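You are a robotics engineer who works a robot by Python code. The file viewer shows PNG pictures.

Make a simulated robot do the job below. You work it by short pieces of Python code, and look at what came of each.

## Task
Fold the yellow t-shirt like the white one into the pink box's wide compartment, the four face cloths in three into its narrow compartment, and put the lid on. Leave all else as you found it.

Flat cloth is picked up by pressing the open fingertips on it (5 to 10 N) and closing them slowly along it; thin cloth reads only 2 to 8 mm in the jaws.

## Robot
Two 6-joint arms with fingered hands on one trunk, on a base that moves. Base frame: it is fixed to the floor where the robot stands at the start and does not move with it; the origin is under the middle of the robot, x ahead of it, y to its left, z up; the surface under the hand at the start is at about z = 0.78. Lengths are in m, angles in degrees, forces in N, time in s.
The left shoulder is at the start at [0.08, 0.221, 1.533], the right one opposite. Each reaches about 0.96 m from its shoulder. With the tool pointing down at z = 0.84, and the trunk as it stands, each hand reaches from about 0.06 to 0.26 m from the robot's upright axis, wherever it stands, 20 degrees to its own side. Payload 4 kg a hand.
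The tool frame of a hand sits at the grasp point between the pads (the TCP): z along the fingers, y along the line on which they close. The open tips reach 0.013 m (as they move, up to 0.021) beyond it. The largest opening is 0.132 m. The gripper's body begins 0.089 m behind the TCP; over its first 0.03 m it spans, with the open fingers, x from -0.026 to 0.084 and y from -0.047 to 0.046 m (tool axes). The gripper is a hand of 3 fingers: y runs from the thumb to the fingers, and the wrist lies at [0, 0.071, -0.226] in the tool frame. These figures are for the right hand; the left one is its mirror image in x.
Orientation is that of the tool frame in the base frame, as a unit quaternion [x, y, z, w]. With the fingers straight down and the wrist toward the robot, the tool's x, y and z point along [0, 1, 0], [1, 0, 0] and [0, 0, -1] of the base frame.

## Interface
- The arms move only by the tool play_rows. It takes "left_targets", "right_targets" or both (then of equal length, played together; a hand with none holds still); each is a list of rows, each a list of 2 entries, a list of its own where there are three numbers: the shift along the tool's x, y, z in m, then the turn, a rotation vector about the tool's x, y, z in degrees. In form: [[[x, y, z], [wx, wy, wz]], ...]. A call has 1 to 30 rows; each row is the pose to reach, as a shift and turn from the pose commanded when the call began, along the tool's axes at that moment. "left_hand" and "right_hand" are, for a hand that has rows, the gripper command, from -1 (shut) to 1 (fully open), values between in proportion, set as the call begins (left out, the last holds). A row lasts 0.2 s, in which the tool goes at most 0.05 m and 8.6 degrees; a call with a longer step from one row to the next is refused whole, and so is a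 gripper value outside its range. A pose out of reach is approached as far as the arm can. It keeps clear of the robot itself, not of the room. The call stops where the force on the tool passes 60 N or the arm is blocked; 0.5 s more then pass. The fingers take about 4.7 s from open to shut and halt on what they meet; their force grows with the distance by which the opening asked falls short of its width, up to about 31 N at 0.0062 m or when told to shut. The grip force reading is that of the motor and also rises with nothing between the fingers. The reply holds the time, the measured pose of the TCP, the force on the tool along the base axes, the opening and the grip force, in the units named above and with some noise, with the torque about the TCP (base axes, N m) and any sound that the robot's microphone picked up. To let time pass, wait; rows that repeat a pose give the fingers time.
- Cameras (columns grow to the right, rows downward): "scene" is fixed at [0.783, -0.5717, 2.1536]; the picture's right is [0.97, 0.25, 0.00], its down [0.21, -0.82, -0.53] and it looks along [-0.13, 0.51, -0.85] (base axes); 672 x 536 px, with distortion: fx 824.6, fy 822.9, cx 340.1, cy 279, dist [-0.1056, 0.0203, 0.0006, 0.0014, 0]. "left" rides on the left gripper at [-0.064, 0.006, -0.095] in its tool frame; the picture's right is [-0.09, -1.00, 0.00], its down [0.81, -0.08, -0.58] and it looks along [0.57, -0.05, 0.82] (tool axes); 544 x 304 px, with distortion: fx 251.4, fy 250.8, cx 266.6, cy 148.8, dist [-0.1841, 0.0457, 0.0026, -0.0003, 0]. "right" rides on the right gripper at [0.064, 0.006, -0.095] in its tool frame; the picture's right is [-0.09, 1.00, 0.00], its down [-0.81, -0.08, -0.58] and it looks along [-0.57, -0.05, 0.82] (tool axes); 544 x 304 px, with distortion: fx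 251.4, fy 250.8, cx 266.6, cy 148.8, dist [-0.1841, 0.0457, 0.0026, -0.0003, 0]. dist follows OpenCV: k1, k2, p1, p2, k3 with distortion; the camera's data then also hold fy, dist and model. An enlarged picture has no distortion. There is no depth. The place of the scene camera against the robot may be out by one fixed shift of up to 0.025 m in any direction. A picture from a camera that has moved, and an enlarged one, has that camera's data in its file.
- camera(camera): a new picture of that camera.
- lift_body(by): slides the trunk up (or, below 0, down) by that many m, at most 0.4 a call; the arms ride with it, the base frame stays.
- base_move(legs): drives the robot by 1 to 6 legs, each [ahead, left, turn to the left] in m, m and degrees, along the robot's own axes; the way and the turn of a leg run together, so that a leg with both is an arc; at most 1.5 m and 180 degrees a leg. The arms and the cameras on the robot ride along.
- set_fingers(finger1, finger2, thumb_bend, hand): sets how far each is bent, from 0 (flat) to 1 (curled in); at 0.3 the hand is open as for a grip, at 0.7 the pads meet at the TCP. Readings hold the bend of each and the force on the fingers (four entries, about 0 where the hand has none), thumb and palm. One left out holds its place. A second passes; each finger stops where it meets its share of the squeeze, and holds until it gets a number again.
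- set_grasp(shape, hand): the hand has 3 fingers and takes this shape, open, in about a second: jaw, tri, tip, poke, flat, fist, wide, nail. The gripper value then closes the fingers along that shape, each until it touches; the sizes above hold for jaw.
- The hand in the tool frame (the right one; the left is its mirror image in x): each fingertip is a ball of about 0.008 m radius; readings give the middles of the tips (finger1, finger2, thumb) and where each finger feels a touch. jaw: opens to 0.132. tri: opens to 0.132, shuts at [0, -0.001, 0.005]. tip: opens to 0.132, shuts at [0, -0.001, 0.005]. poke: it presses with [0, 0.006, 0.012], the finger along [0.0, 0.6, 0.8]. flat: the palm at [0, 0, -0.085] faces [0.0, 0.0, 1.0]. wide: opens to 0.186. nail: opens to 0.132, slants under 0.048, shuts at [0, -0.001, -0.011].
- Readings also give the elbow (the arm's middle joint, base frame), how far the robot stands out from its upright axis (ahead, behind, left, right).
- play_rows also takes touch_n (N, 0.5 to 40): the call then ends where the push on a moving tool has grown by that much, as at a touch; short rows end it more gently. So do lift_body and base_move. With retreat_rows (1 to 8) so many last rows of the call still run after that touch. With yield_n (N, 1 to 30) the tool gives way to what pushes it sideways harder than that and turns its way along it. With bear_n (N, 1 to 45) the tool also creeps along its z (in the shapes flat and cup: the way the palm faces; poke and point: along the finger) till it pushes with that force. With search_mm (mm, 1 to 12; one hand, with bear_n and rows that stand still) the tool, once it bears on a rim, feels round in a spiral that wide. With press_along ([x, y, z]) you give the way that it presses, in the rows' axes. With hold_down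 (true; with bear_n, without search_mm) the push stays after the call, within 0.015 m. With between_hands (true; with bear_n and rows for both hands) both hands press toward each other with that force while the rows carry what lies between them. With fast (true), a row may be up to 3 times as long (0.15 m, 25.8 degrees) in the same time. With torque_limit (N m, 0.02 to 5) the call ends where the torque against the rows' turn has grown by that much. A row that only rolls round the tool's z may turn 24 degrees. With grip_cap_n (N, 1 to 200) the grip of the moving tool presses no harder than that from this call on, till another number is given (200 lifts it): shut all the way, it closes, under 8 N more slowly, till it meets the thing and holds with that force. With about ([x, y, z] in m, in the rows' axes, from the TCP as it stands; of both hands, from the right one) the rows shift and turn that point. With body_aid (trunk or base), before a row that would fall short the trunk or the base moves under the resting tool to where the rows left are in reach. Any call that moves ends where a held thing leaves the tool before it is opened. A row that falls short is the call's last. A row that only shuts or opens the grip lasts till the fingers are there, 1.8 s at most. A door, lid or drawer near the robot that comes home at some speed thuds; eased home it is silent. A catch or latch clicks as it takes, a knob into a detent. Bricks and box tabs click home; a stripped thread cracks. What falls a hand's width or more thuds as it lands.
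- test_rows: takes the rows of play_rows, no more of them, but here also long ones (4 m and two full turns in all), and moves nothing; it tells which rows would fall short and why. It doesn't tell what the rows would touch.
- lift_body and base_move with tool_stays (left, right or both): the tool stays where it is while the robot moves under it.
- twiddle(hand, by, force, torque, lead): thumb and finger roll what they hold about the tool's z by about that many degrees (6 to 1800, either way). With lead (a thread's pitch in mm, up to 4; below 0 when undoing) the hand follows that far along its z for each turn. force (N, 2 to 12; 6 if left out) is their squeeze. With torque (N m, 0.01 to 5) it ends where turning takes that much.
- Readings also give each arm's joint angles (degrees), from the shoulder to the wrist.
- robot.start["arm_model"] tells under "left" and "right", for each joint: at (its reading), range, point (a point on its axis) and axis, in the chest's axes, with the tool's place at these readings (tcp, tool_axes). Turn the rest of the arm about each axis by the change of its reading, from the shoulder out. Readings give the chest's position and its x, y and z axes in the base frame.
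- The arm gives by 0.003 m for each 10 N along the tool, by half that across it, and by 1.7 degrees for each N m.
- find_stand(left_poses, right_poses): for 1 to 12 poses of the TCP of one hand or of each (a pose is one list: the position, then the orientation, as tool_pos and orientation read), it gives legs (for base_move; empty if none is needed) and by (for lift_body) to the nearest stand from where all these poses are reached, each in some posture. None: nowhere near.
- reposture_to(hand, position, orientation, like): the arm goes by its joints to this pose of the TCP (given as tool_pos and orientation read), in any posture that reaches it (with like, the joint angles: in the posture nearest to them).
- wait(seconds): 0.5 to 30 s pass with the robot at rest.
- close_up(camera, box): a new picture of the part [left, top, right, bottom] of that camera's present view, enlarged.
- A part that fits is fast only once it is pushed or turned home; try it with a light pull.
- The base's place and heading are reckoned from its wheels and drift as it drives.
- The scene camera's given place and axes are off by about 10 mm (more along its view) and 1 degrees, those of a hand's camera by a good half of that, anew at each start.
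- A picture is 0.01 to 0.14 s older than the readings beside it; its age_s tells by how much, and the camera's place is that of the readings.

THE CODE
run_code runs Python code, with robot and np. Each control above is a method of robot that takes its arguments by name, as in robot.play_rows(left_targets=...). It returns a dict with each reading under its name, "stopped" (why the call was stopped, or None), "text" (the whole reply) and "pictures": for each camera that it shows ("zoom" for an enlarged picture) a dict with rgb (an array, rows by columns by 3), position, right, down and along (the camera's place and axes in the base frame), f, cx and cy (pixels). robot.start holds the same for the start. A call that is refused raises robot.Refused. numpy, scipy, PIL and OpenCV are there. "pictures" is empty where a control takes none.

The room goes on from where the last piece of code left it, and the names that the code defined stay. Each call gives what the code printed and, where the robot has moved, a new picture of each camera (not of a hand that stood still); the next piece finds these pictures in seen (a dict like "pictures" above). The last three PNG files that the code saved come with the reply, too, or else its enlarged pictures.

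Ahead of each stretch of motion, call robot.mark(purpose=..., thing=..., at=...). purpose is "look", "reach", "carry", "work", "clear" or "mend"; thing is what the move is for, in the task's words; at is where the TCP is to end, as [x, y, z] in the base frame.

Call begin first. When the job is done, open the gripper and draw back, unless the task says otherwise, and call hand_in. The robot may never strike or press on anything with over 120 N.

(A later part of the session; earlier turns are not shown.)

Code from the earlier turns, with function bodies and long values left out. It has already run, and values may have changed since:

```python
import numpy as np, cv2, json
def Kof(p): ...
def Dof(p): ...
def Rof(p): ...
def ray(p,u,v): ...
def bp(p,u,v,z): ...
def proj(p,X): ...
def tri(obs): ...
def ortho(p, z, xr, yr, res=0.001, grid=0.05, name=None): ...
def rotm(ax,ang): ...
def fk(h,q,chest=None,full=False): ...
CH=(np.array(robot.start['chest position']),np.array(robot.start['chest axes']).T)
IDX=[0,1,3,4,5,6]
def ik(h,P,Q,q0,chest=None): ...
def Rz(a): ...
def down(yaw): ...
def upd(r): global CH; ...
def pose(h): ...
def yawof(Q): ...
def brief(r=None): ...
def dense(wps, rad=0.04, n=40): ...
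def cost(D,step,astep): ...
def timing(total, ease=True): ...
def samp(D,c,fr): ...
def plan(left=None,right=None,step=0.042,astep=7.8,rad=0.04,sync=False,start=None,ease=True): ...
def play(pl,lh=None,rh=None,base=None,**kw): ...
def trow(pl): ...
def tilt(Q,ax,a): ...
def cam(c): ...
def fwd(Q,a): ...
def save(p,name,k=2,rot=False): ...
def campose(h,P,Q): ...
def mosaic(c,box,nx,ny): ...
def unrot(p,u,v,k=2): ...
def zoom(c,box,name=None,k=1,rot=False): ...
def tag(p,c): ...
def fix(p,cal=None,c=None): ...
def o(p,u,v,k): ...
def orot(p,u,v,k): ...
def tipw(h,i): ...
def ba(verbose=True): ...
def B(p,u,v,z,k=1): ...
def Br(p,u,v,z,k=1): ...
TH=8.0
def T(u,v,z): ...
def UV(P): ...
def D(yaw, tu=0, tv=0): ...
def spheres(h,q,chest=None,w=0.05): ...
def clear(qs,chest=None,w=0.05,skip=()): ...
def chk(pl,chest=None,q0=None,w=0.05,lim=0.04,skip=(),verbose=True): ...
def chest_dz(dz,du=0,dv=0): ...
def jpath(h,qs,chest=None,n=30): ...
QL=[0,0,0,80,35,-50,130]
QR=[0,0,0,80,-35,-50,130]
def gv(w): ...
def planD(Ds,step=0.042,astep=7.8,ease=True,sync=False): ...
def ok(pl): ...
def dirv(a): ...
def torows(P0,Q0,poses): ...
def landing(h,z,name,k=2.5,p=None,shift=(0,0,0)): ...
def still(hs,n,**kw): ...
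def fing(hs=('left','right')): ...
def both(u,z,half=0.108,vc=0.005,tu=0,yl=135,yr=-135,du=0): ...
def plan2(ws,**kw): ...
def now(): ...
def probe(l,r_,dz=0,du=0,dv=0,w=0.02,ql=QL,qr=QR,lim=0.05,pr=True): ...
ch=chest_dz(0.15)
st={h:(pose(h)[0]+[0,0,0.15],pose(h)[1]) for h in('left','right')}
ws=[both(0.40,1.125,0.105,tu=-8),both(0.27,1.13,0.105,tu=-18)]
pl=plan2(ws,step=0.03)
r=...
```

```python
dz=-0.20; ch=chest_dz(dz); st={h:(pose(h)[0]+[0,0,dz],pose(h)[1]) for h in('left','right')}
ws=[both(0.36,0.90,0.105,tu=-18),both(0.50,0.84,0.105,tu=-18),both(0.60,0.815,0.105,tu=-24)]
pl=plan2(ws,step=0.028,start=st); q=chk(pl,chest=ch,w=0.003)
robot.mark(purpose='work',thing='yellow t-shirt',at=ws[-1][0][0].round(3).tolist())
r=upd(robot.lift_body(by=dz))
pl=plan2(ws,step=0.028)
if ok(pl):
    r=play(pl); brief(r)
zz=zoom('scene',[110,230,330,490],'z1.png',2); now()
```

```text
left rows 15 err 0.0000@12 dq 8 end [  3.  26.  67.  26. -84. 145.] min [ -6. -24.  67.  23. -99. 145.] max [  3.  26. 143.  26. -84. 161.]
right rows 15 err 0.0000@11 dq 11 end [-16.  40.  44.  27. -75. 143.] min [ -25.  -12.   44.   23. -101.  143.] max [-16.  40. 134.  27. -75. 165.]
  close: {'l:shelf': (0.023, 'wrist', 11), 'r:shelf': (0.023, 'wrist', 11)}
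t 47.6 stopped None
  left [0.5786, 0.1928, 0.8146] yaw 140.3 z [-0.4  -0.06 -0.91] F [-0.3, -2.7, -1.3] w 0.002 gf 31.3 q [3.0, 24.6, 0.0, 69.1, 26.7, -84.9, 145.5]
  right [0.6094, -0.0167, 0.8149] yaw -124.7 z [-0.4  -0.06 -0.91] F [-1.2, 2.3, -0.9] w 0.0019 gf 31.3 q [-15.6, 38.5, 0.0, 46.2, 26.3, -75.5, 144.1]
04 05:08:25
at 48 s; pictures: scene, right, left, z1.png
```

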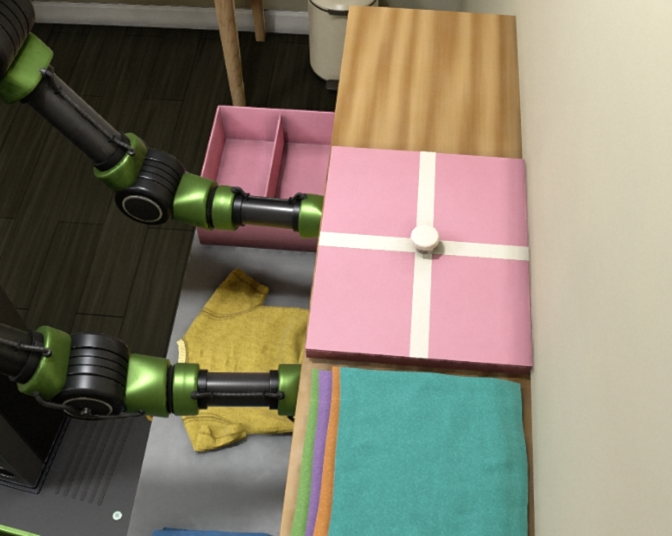

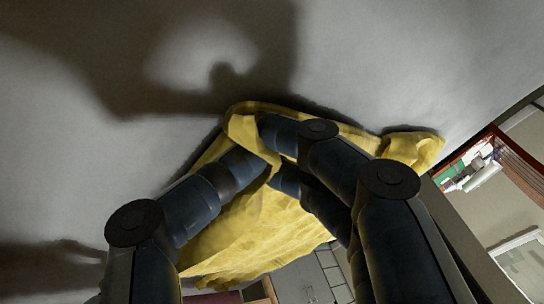

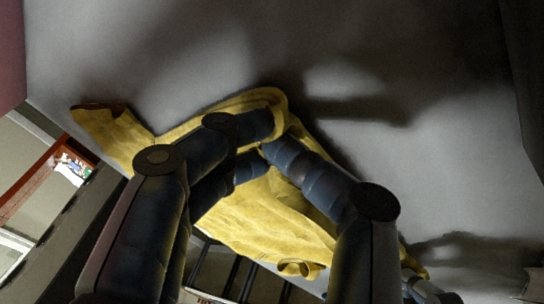

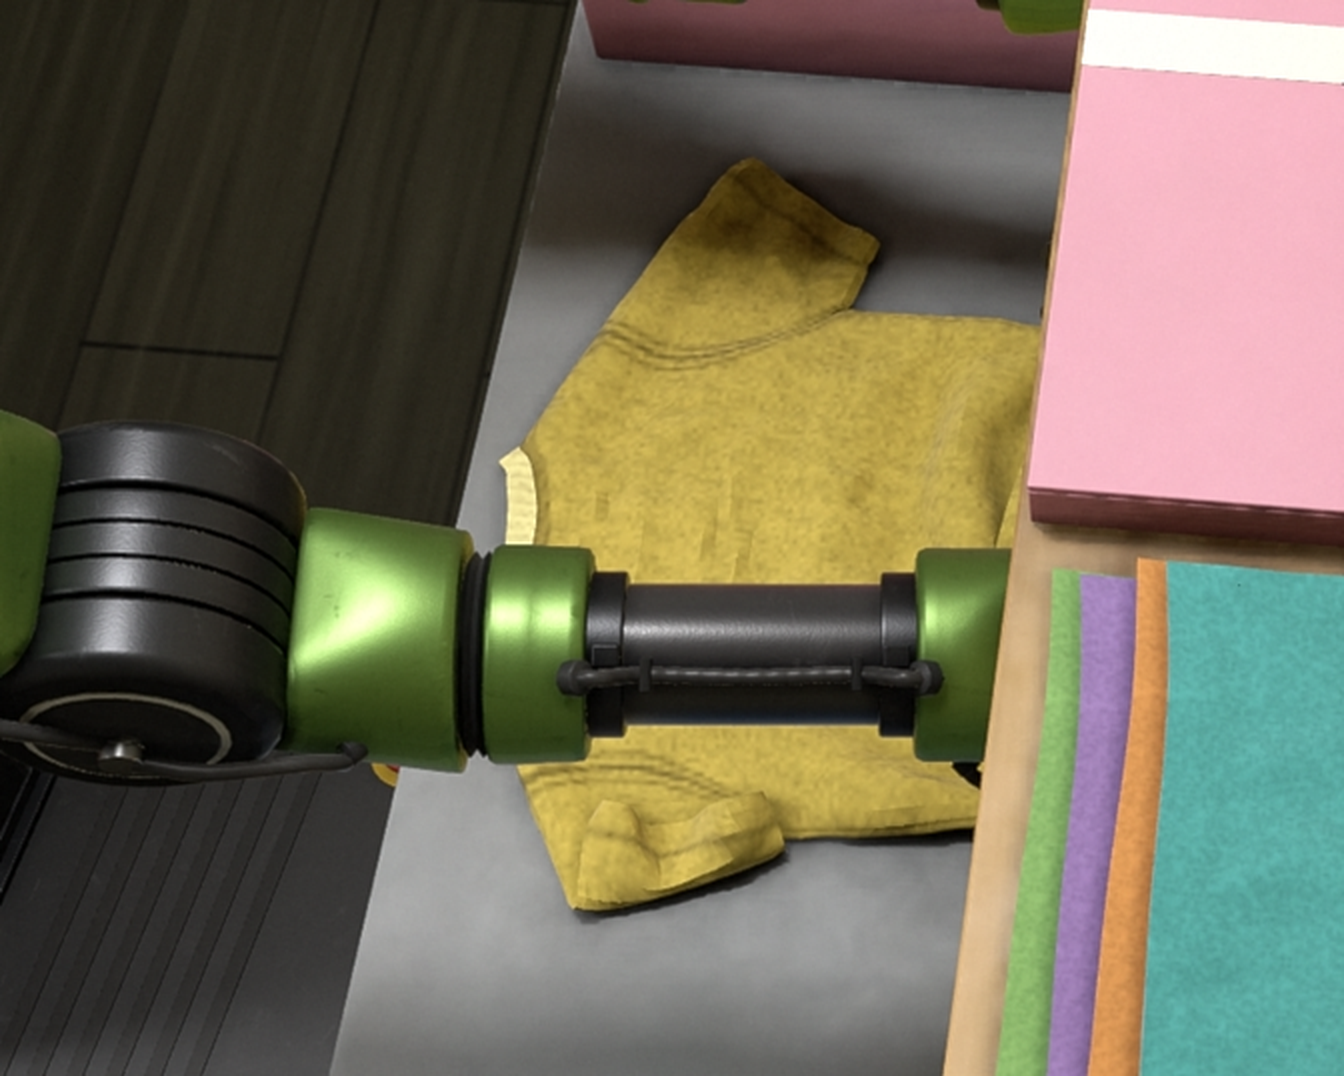

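```python
zoom('left',[130,60,450,300],'l.png',2.5); zoom('right',[130,60,450,300],'r.png',2.5)
def orthoT(p,z,ur,vr,res=0.0005,grid=0.05,name=None):
    q=fix(p); Rm=Rz(-TH); q=dict(q); q['position']=UV(q['position'])
    for k in('right','down','along'): q[k]=Rm@np.array(q[k])
    return ortho(q,z,ur,vr,res,grid,name)
orthoT(zz,0.785,(0.28,0.62),(-0.27,0.27),name='o.png');
```

```text
at 48 s; pictures: l.png, r.png, o.png
```

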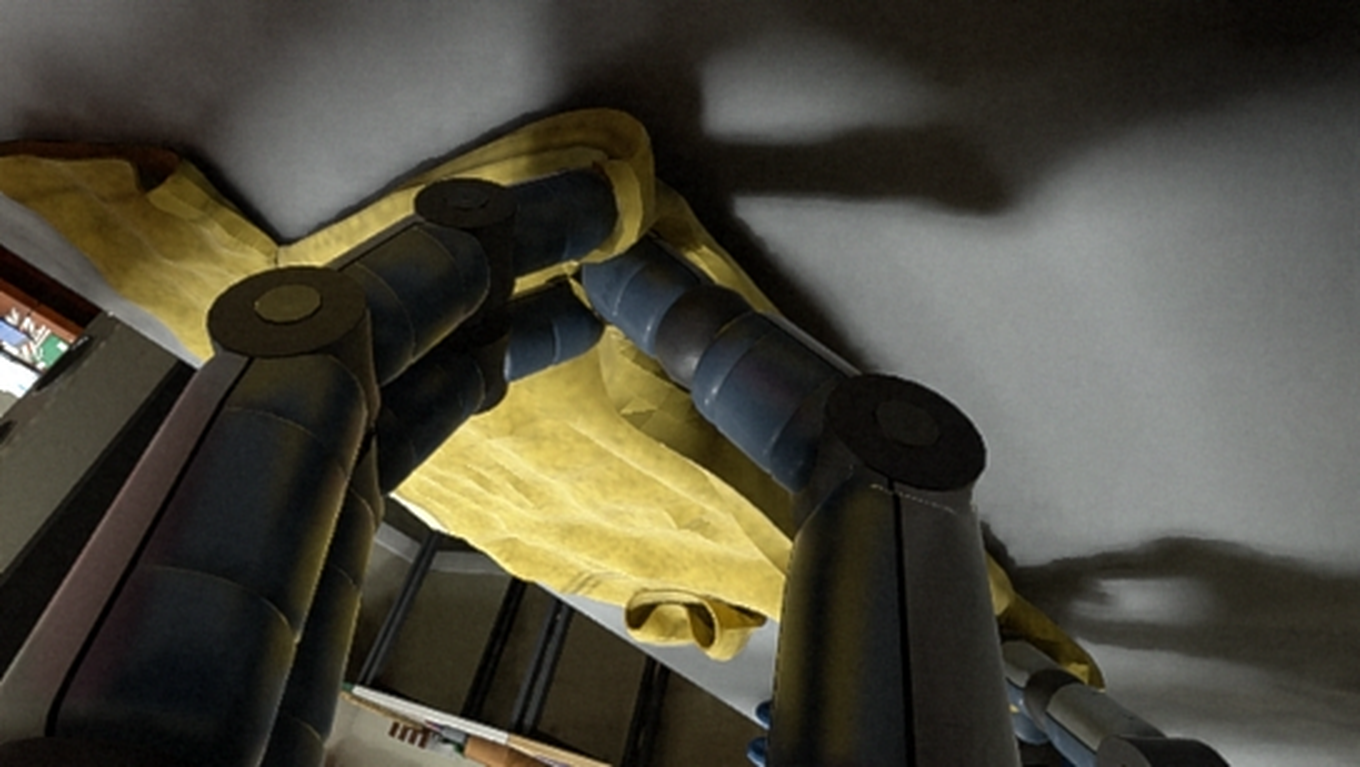

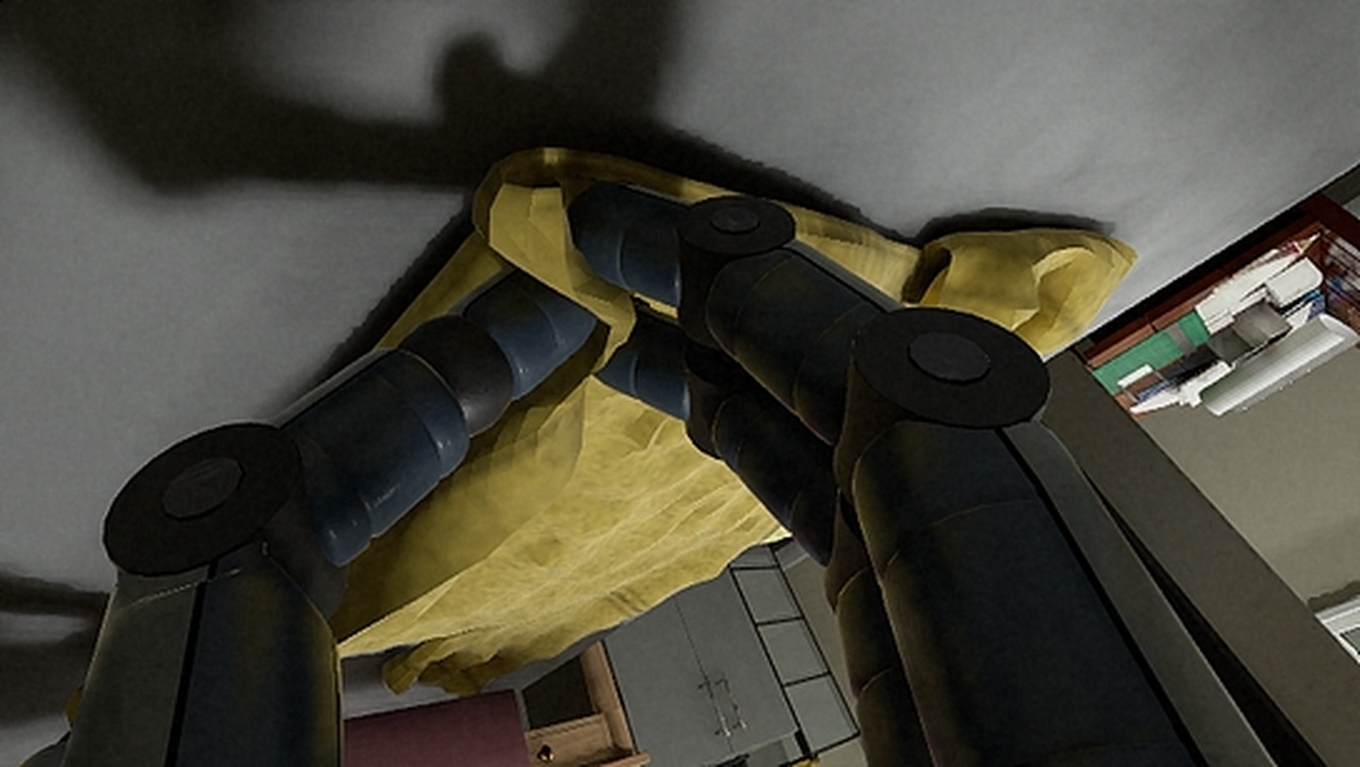

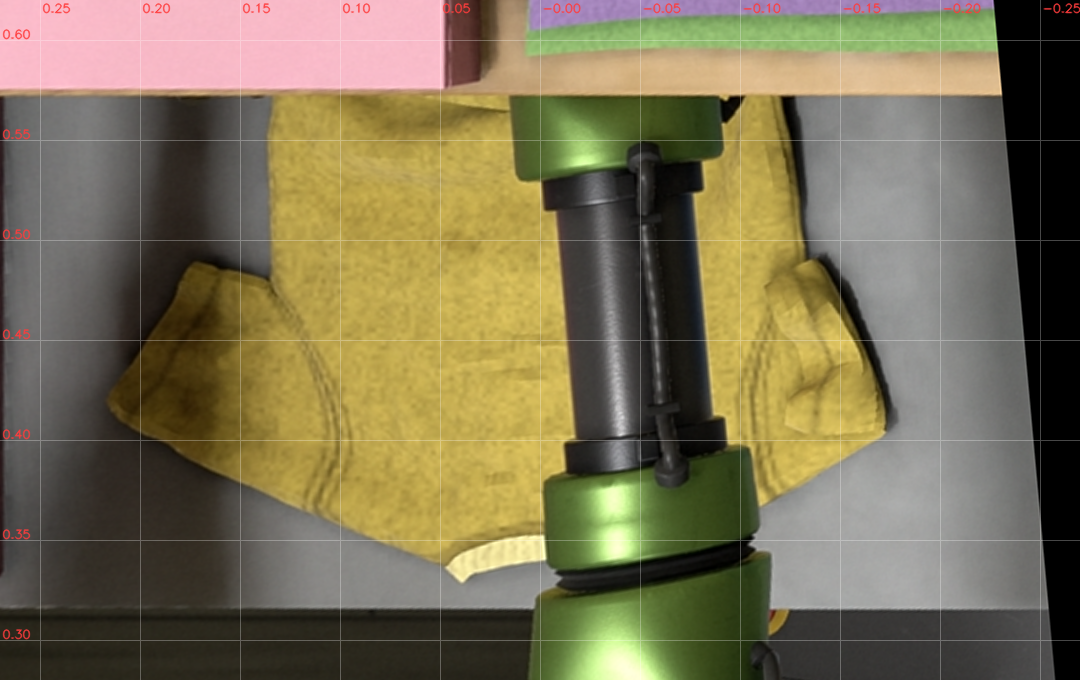

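```python
ws=[both(0.625,0.815,0.112,tu=-16),both(0.665,0.815,0.125,tu=-6)]
pl=plan2(ws,step=0.014)
pl={h:[pose(h)]*3+pl[h] for h in pl}
q=chk(pl,w=0.03)
if ok(pl):
    robot.mark(purpose='work',thing='yellow t-shirt',at=ws[-1][0][0].round(3).tolist())
    r=play(pl,lh=gv(0.025),rh=gv(0.025)); brief(r)
    zoom('left',[0,0,544,304],'l.png',2.5); zoom('right',[0,0,544,304],'r.png',2.5)
```

```text
left rows 10 err 0.0000@0 dq 3 end [  5.  23.  71.  27. -71. 136.] min [  3.  23.  68.  26. -85. 136.] max [  5.  25.  71.  27. -71. 145.]
right rows 10 err 0.0000@4 dq 2 end [-14.  36.  50.  28. -62. 134.] min [-16.  36.  45.  26. -75. 134.] max [-14.  39.  50.  28. -62. 144.]
  close: {'l:shelf': (0.027, 'wrist', 6), 'r:shelf': (0.027, 'wrist', 6), 'r:white': (0.005, 'tip', 9), 'l:tray': (0.018, 'tip', 9)}
t 51.5 stopped None
  left [0.6411, 0.2215, 0.8146] yaw 142.9 z [-0.1  -0.01 -0.99] F [0.0, -0.7, -0.5] w 0.0241 gf 0.1 q [4.8, 23.2, 0.0, 72.0, 26.9, -71.0, 136.2]
  right [0.6752, -0.0274, 0.8145] yaw -126.9 z [-0.1  -0.01 -0.99] F [0.7, 1.3, -0.3] w 0.0258 gf 0.0 q [-13.7, 35.6, 0.0, 51.6, 28.0, -62.7, 134.6]
at 52 s; pictures: scene, right, left, l.png, r.png
```

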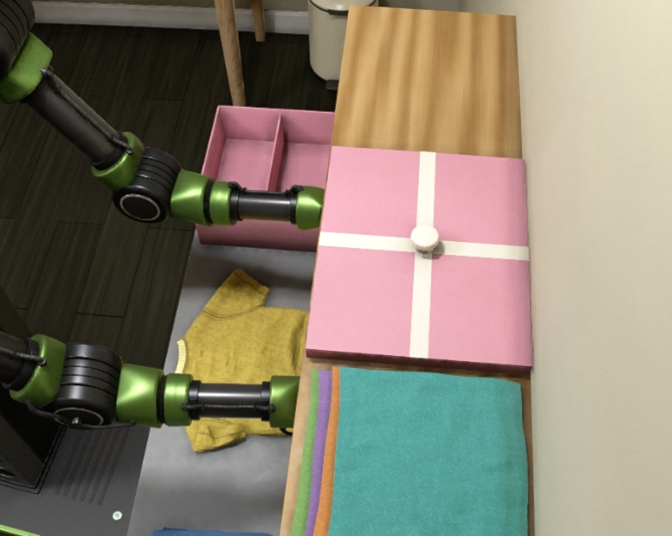

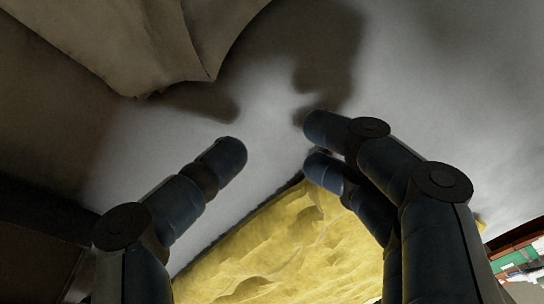

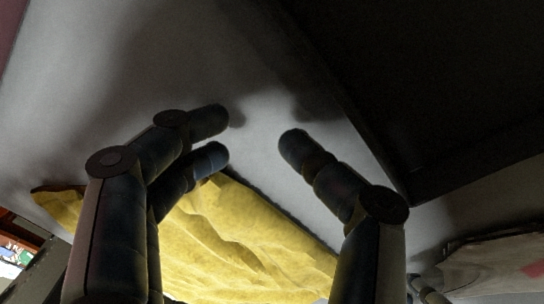

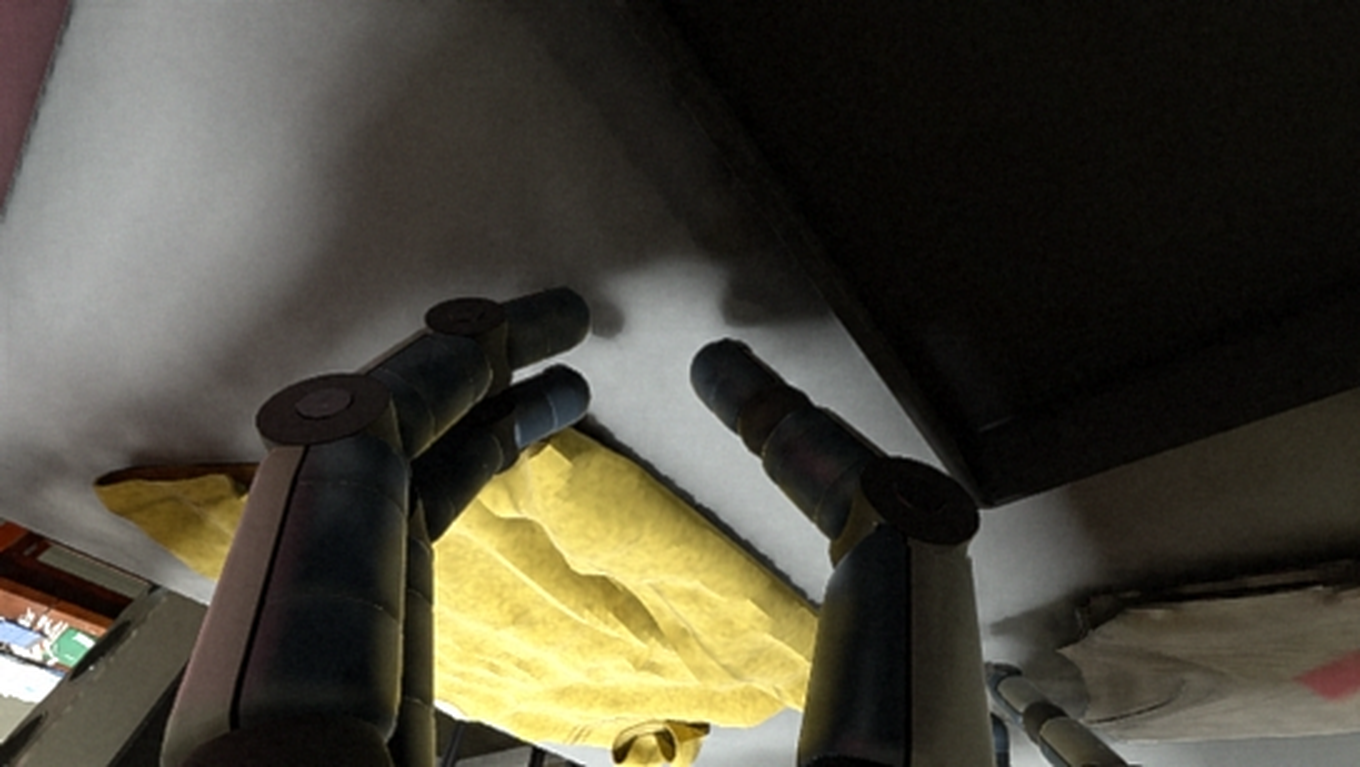

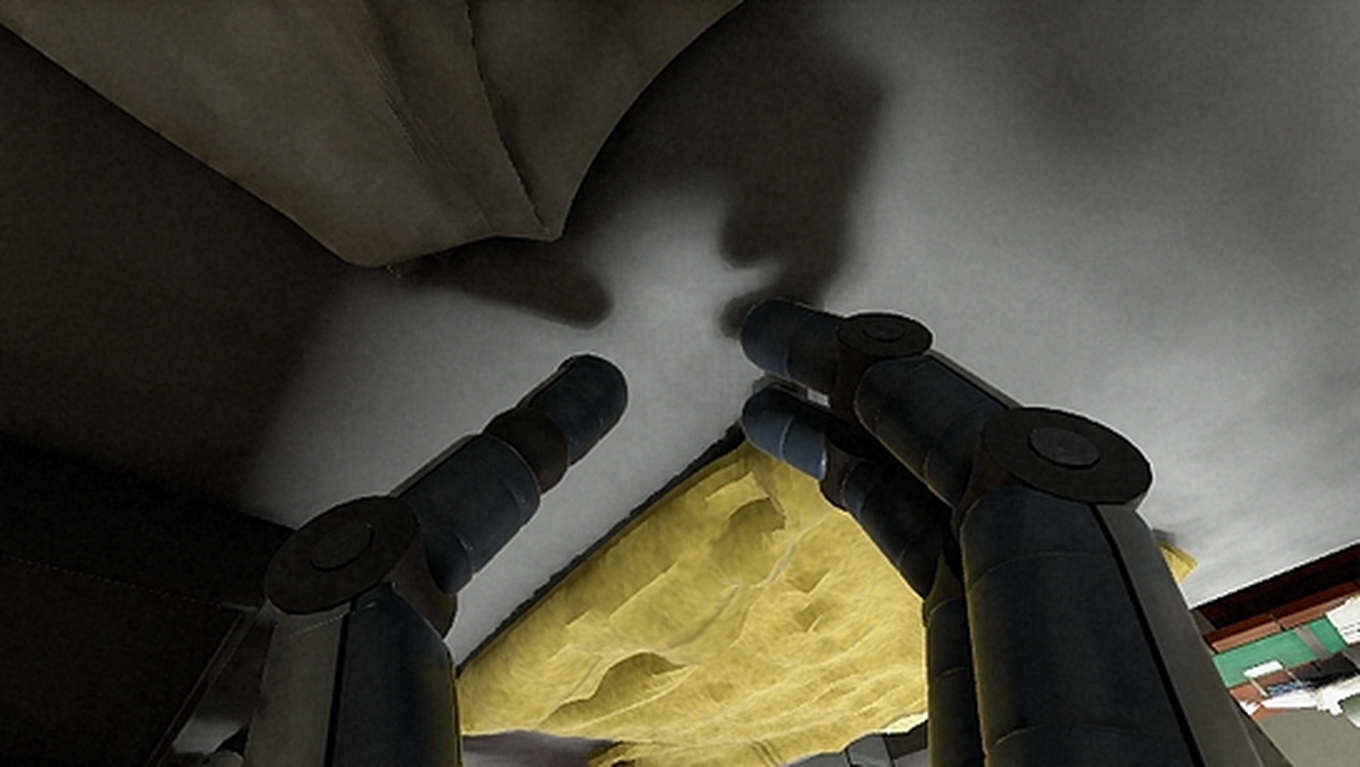

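```python
def rawcam(c): return tag(cam(c),c)
pl_=rawcam('left'); pr_=rawcam('right')
a=orthoT(zoom('left',[100,140,380,304]),0.79,(0.4,0.72),(-0.2,0.22),res=0.0004,name='l.png'); b=orthoT(zoom('right',[160,140,440,304]),0.79,(0.4,0.72),(-0.2,0.22),res=0.0004,name='r.png')
zz=zoom('scene',[230,290,330,450],'z1.png',2)
```

```text
at 52 s; pictures: l.png, r.png, z1.png
```

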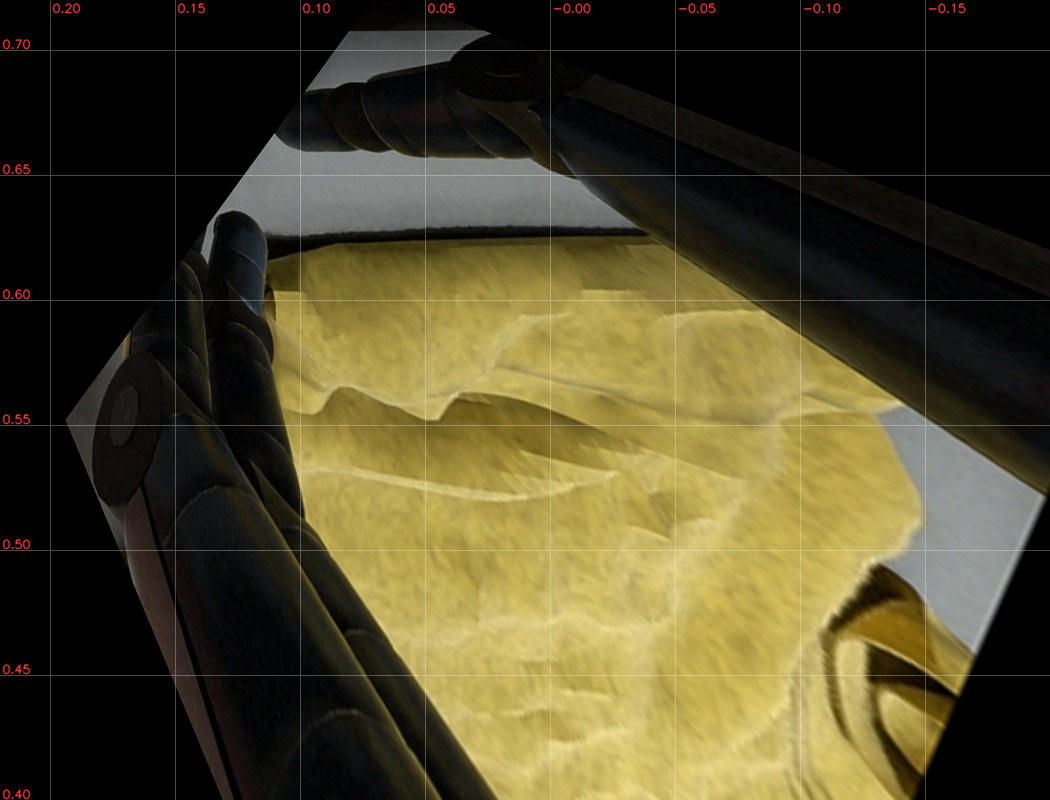

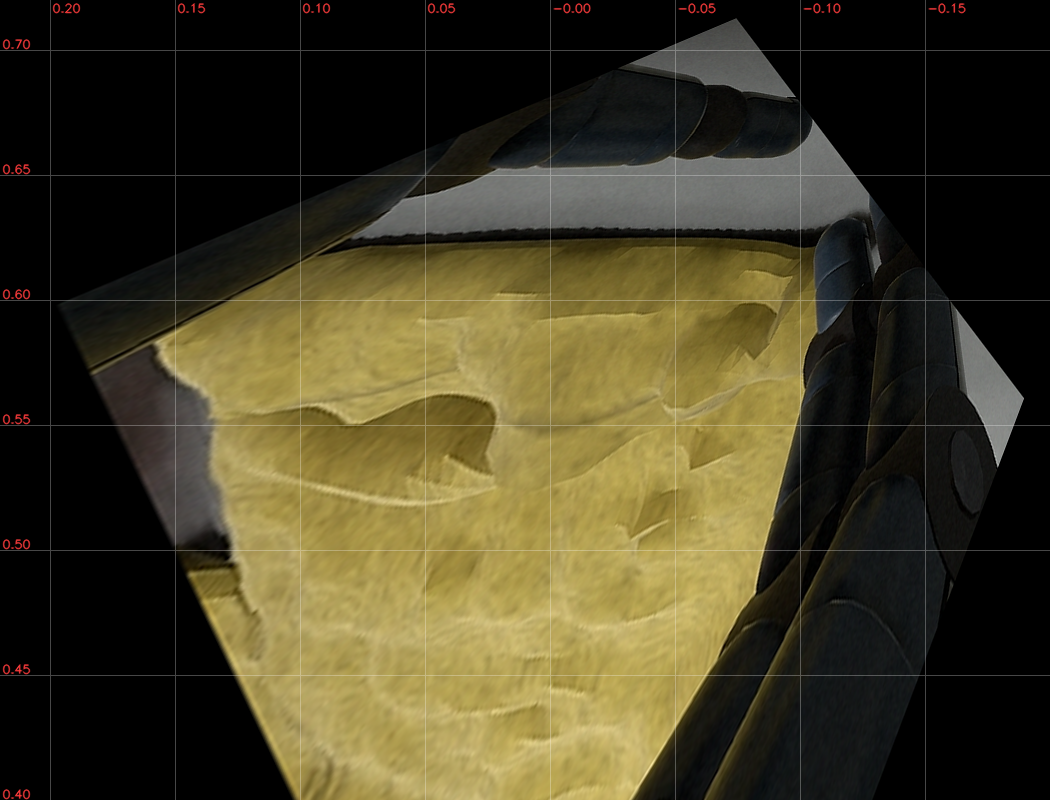

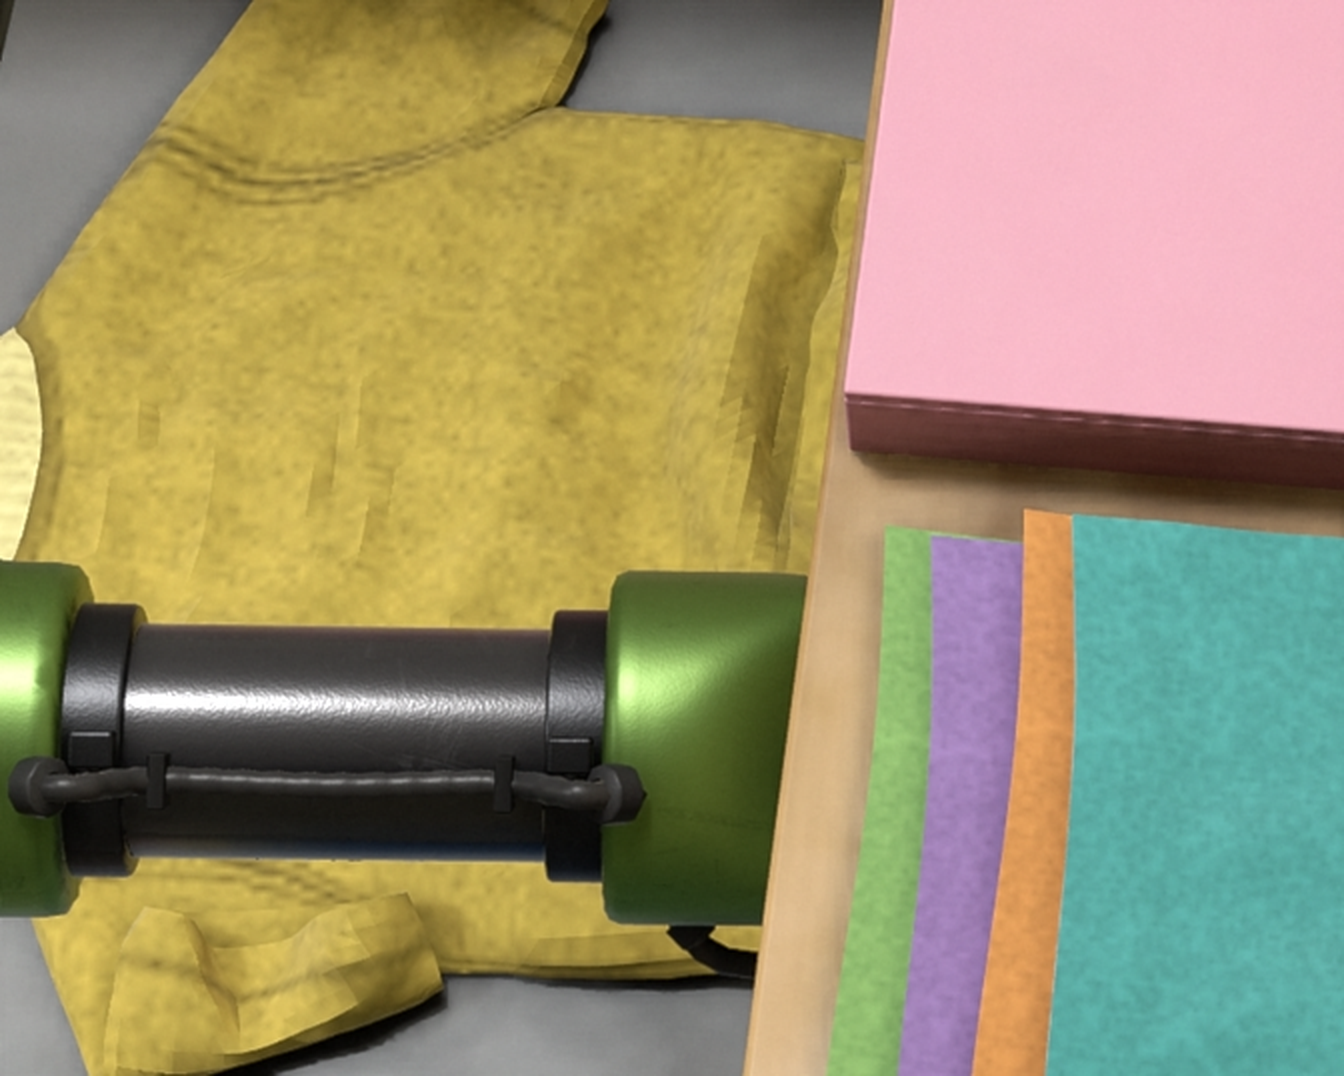

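```python
pl=plan(left=[(T(0.63,0.10,0.832),D(120)),(T(0.568,0.008,0.825),D(90))],right=[(T(0.58,-0.10,0.84),D(-125)),(T(0.41,-0.045,0.83),D(-105)),(T(0.41,-0.045,0.806),D(-105))],step=0.03,rad=0.03)
q=chk(pl,w=0.08)
p2=plan(left=[(T(0.568,0.008,0.785),D(90)),(T(0.68,0.008,0.785),D(90))],start={'left':pl['left'][-1]}); chk(p2,q0=q,w=0.13)
if ok(pl):
    robot.mark(purpose='mend',thing='yellow t-shirt',at=T(0.568,0.008,0.825).round(3).tolist())
    r=play(pl,lh=1); brief(r)
    r=upd(robot.set_grasp(shape='wide',hand='left')); fing(['left'])
    r=still(['right'],4,bear_n=10,hold_down=True); brief(r)
    landing('left',0.788,'l.png')
```

```text
left rows 12 err 0.0000@9 dq 3 end [ -8.  15.  85.  38. -88. 108.] min [ -8.  15.  73.  28. -88. 108.] max [  5.  22.  86.  38. -72. 134.]
right rows 12 err 0.0000@9 dq 9 end [-27.  -3. 104.  33. -78. 123.] min [-27.  -3.  57.  28. -81. 123.] max [-14.  33. 106.  33. -65. 134.]
  close: {'l:shelf': (0.019, 'wrist', 3), 'l:tray': (0.01, 'tip', 0), 'r:shelf': (0.021, 'wrist', 1), 'r:white': (0.009, 'tip', 0)}
left rows 5 err 0.0000@1 dq 12 end [ -5.  36.  45.  40. -75.  94.] min [ -8.  14.  45.  38. -85.  94.] max [ -5.  36.  82.  40. -75. 107.]
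  close: {'l:tray': (0.011, 'fing', 4), 'l:white': (0.02, 'tip', 4)}
t 55.3 stopped None
  left [0.5616, 0.0865, 0.8261] yaw 98.3 z [-0.  0. -1.] F [0.3, -0.1, 0.0] w 0.1318 gf 0.0 q [-7.9, 14.4, 0.0, 85.8, 38.0, -87.6, 108.9]
  right [0.4122, 0.0118, 0.8062] yaw -97.0 z [-0.   -0.01 -1.  ] F [0.3, -0.2, 0.5] w 0.0258 gf 0.1 q [-26.9, -3.0, 0.0, 103.7, 32.8, -78.1, 123.6]
   left tips [[-0.0124, 0.1005, -0.0112], [0.0115, 0.1015, -0.0123], [0.0, -0.102, -0.0141]] ff [0.0, 0.0, 0.0, 0.2, 0.0, 0.1]
t 57.4 stopped None
  left [0.5609, 0.0864, 0.8263] yaw 98.3 z [ 0.  0. -1.] F [0.4, -0.1, -0.1] w 0.185 gf 0.0 q [-7.9, 14.4, 0.0, 85.7, 38.0, -87.5, 108.8]
  right [0.4121, 0.0126, 0.7957] yaw -97.1 z [-0. -0. -1.] F [-0.4, -0.5, 8.3] w 0.0264 gf 0.1 q [-27.0, -3.0, 0.0, 101.8, 33.1, -76.3, 122.6]
at 57 s; pictures: scene, right, left, l.png
```

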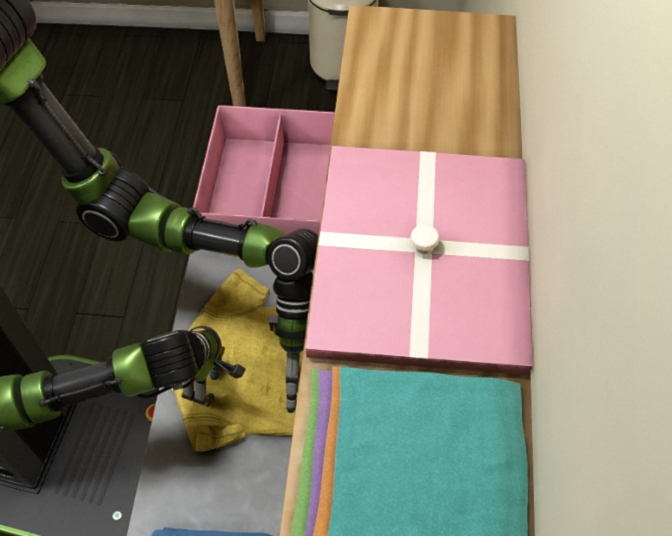

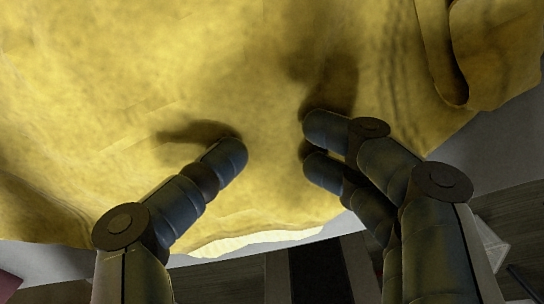

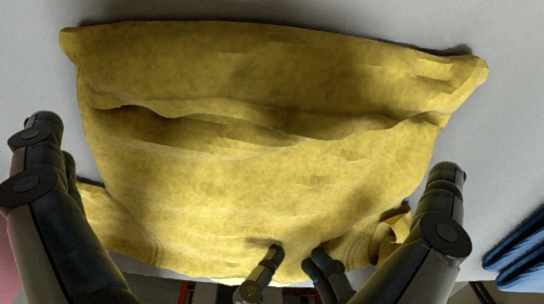

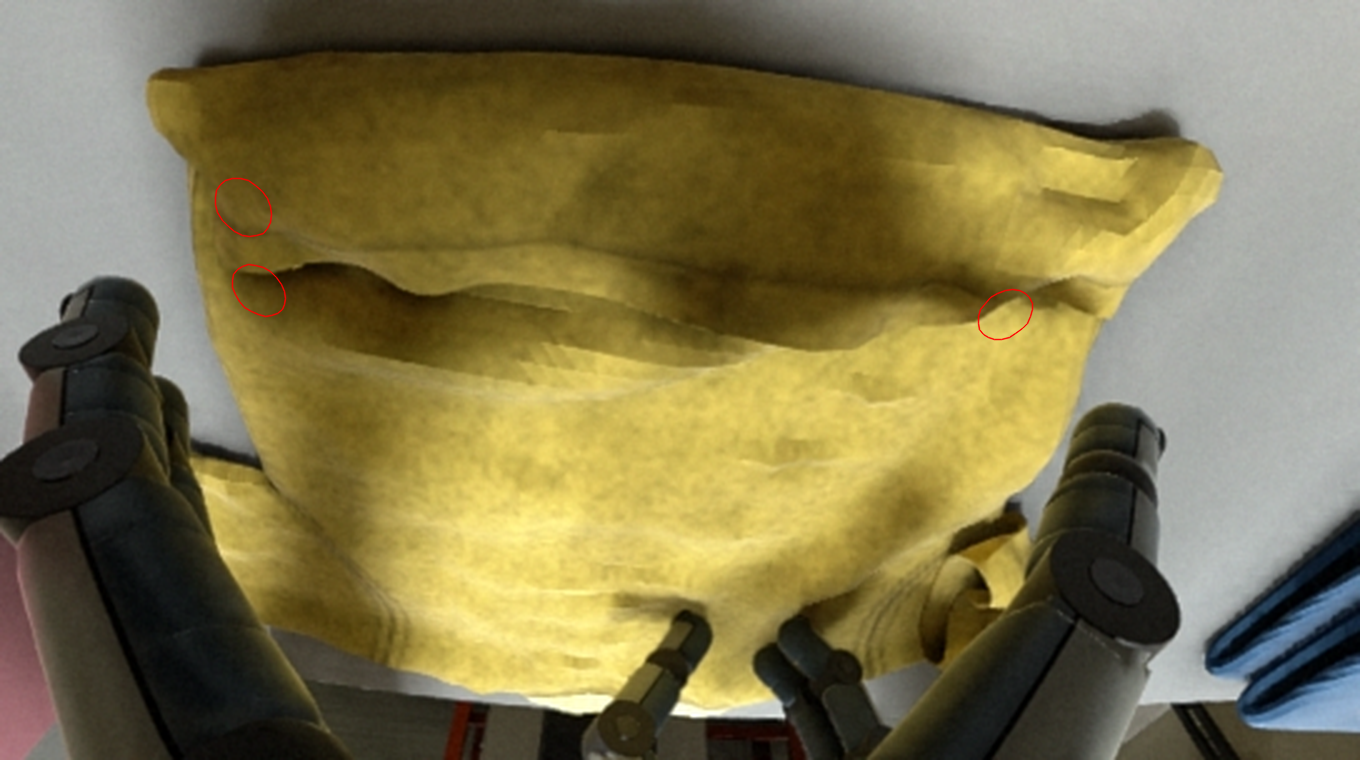

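```python
Qs=D(90,0,0.65)
robot.mark(purpose='mend',thing='yellow t-shirt',at=T(0.68,0.003,0.78).round(3).tolist())
pl=plan(left=[(T(0.572,0.003,0.787),Qs)],step=0.015); r=play(pl)
r=still(['left'],3,bear_n=3.5); brief(r)
z=pose('left')[0][2]
pl=plan(left=[(T(0.64,0.003,z),Qs)],step=0.012); r=play(pl,bear_n=3.5); brief(r)
save(rawcam('left'),'l.png',2.5)
```

```text
t 59.6 stopped None
  left [0.566, 0.0822, 0.7833] yaw 97.8 z [-0.  0. -1.] F [-0.2, -0.1, 0.0] w 0.185 gf 0.1 q [-8.3, 15.6, 0.0, 76.9, 38.4, -81.8, 104.2]
  right [0.4125, 0.0128, 0.7959] yaw -97.1 z [-0. -0. -1.] F [-2.0, -0.8, 10.2] w 0.0241 gf 0.1 q [-26.9, -3.0, 0.0, 101.8, 33.3, -76.4, 122.5]
t 61.9 stopped None
  left [0.633, 0.0924, 0.7771] yaw 97.9 z [-0.    0.02 -1.  ] F [-3.5, -0.5, 4.8] w 0.1855 gf 0.1 q [-6.5, 27.8, 0.0, 57.6, 38.7, -77.3, 98.4]
  right [0.413, 0.013, 0.7959] yaw -97.1 z [-0. -0. -1.] F [-0.1, 0.4, 9.8] w 0.0253 gf 0.0 q [-26.9, -2.9, 0.0, 101.8, 33.1, -76.3, 122.5]
at 62 s; pictures: scene, left, l.png
```

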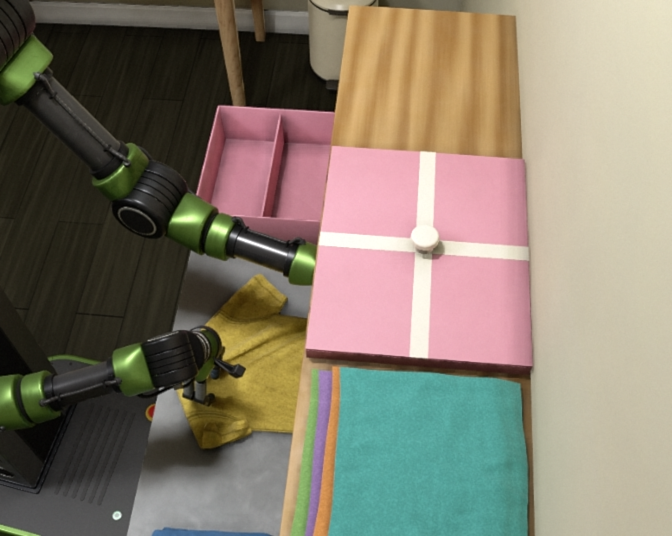

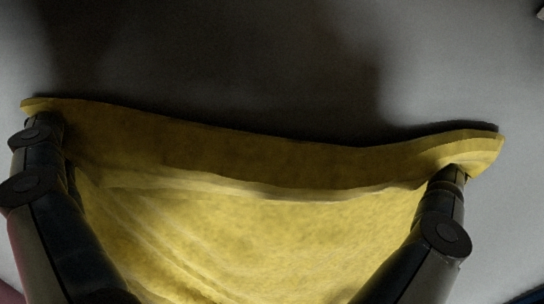

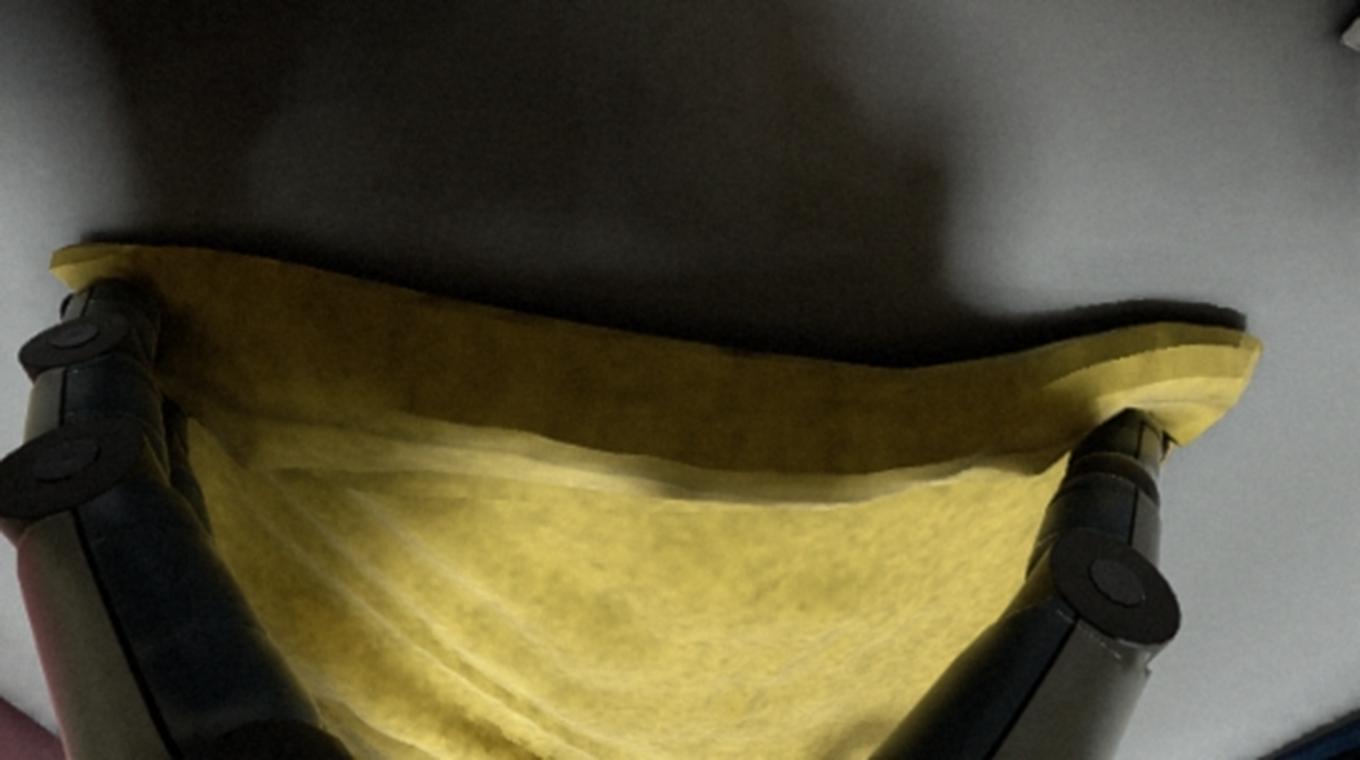

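```python
orthoT(zoom('left',[0,0,544,304]),0.787,(0.45,0.75),(-0.2,0.22),res=0.0004,name='l.png')
zz=zoom('scene',[150,250,330,470]); orthoT(zz,0.785,(0.28,0.62),(-0.27,0.27),name='o.png')
save(rawcam('right'),'r.png',2.5)
```

```text
at 62 s; pictures: l.png, o.png, r.png
```

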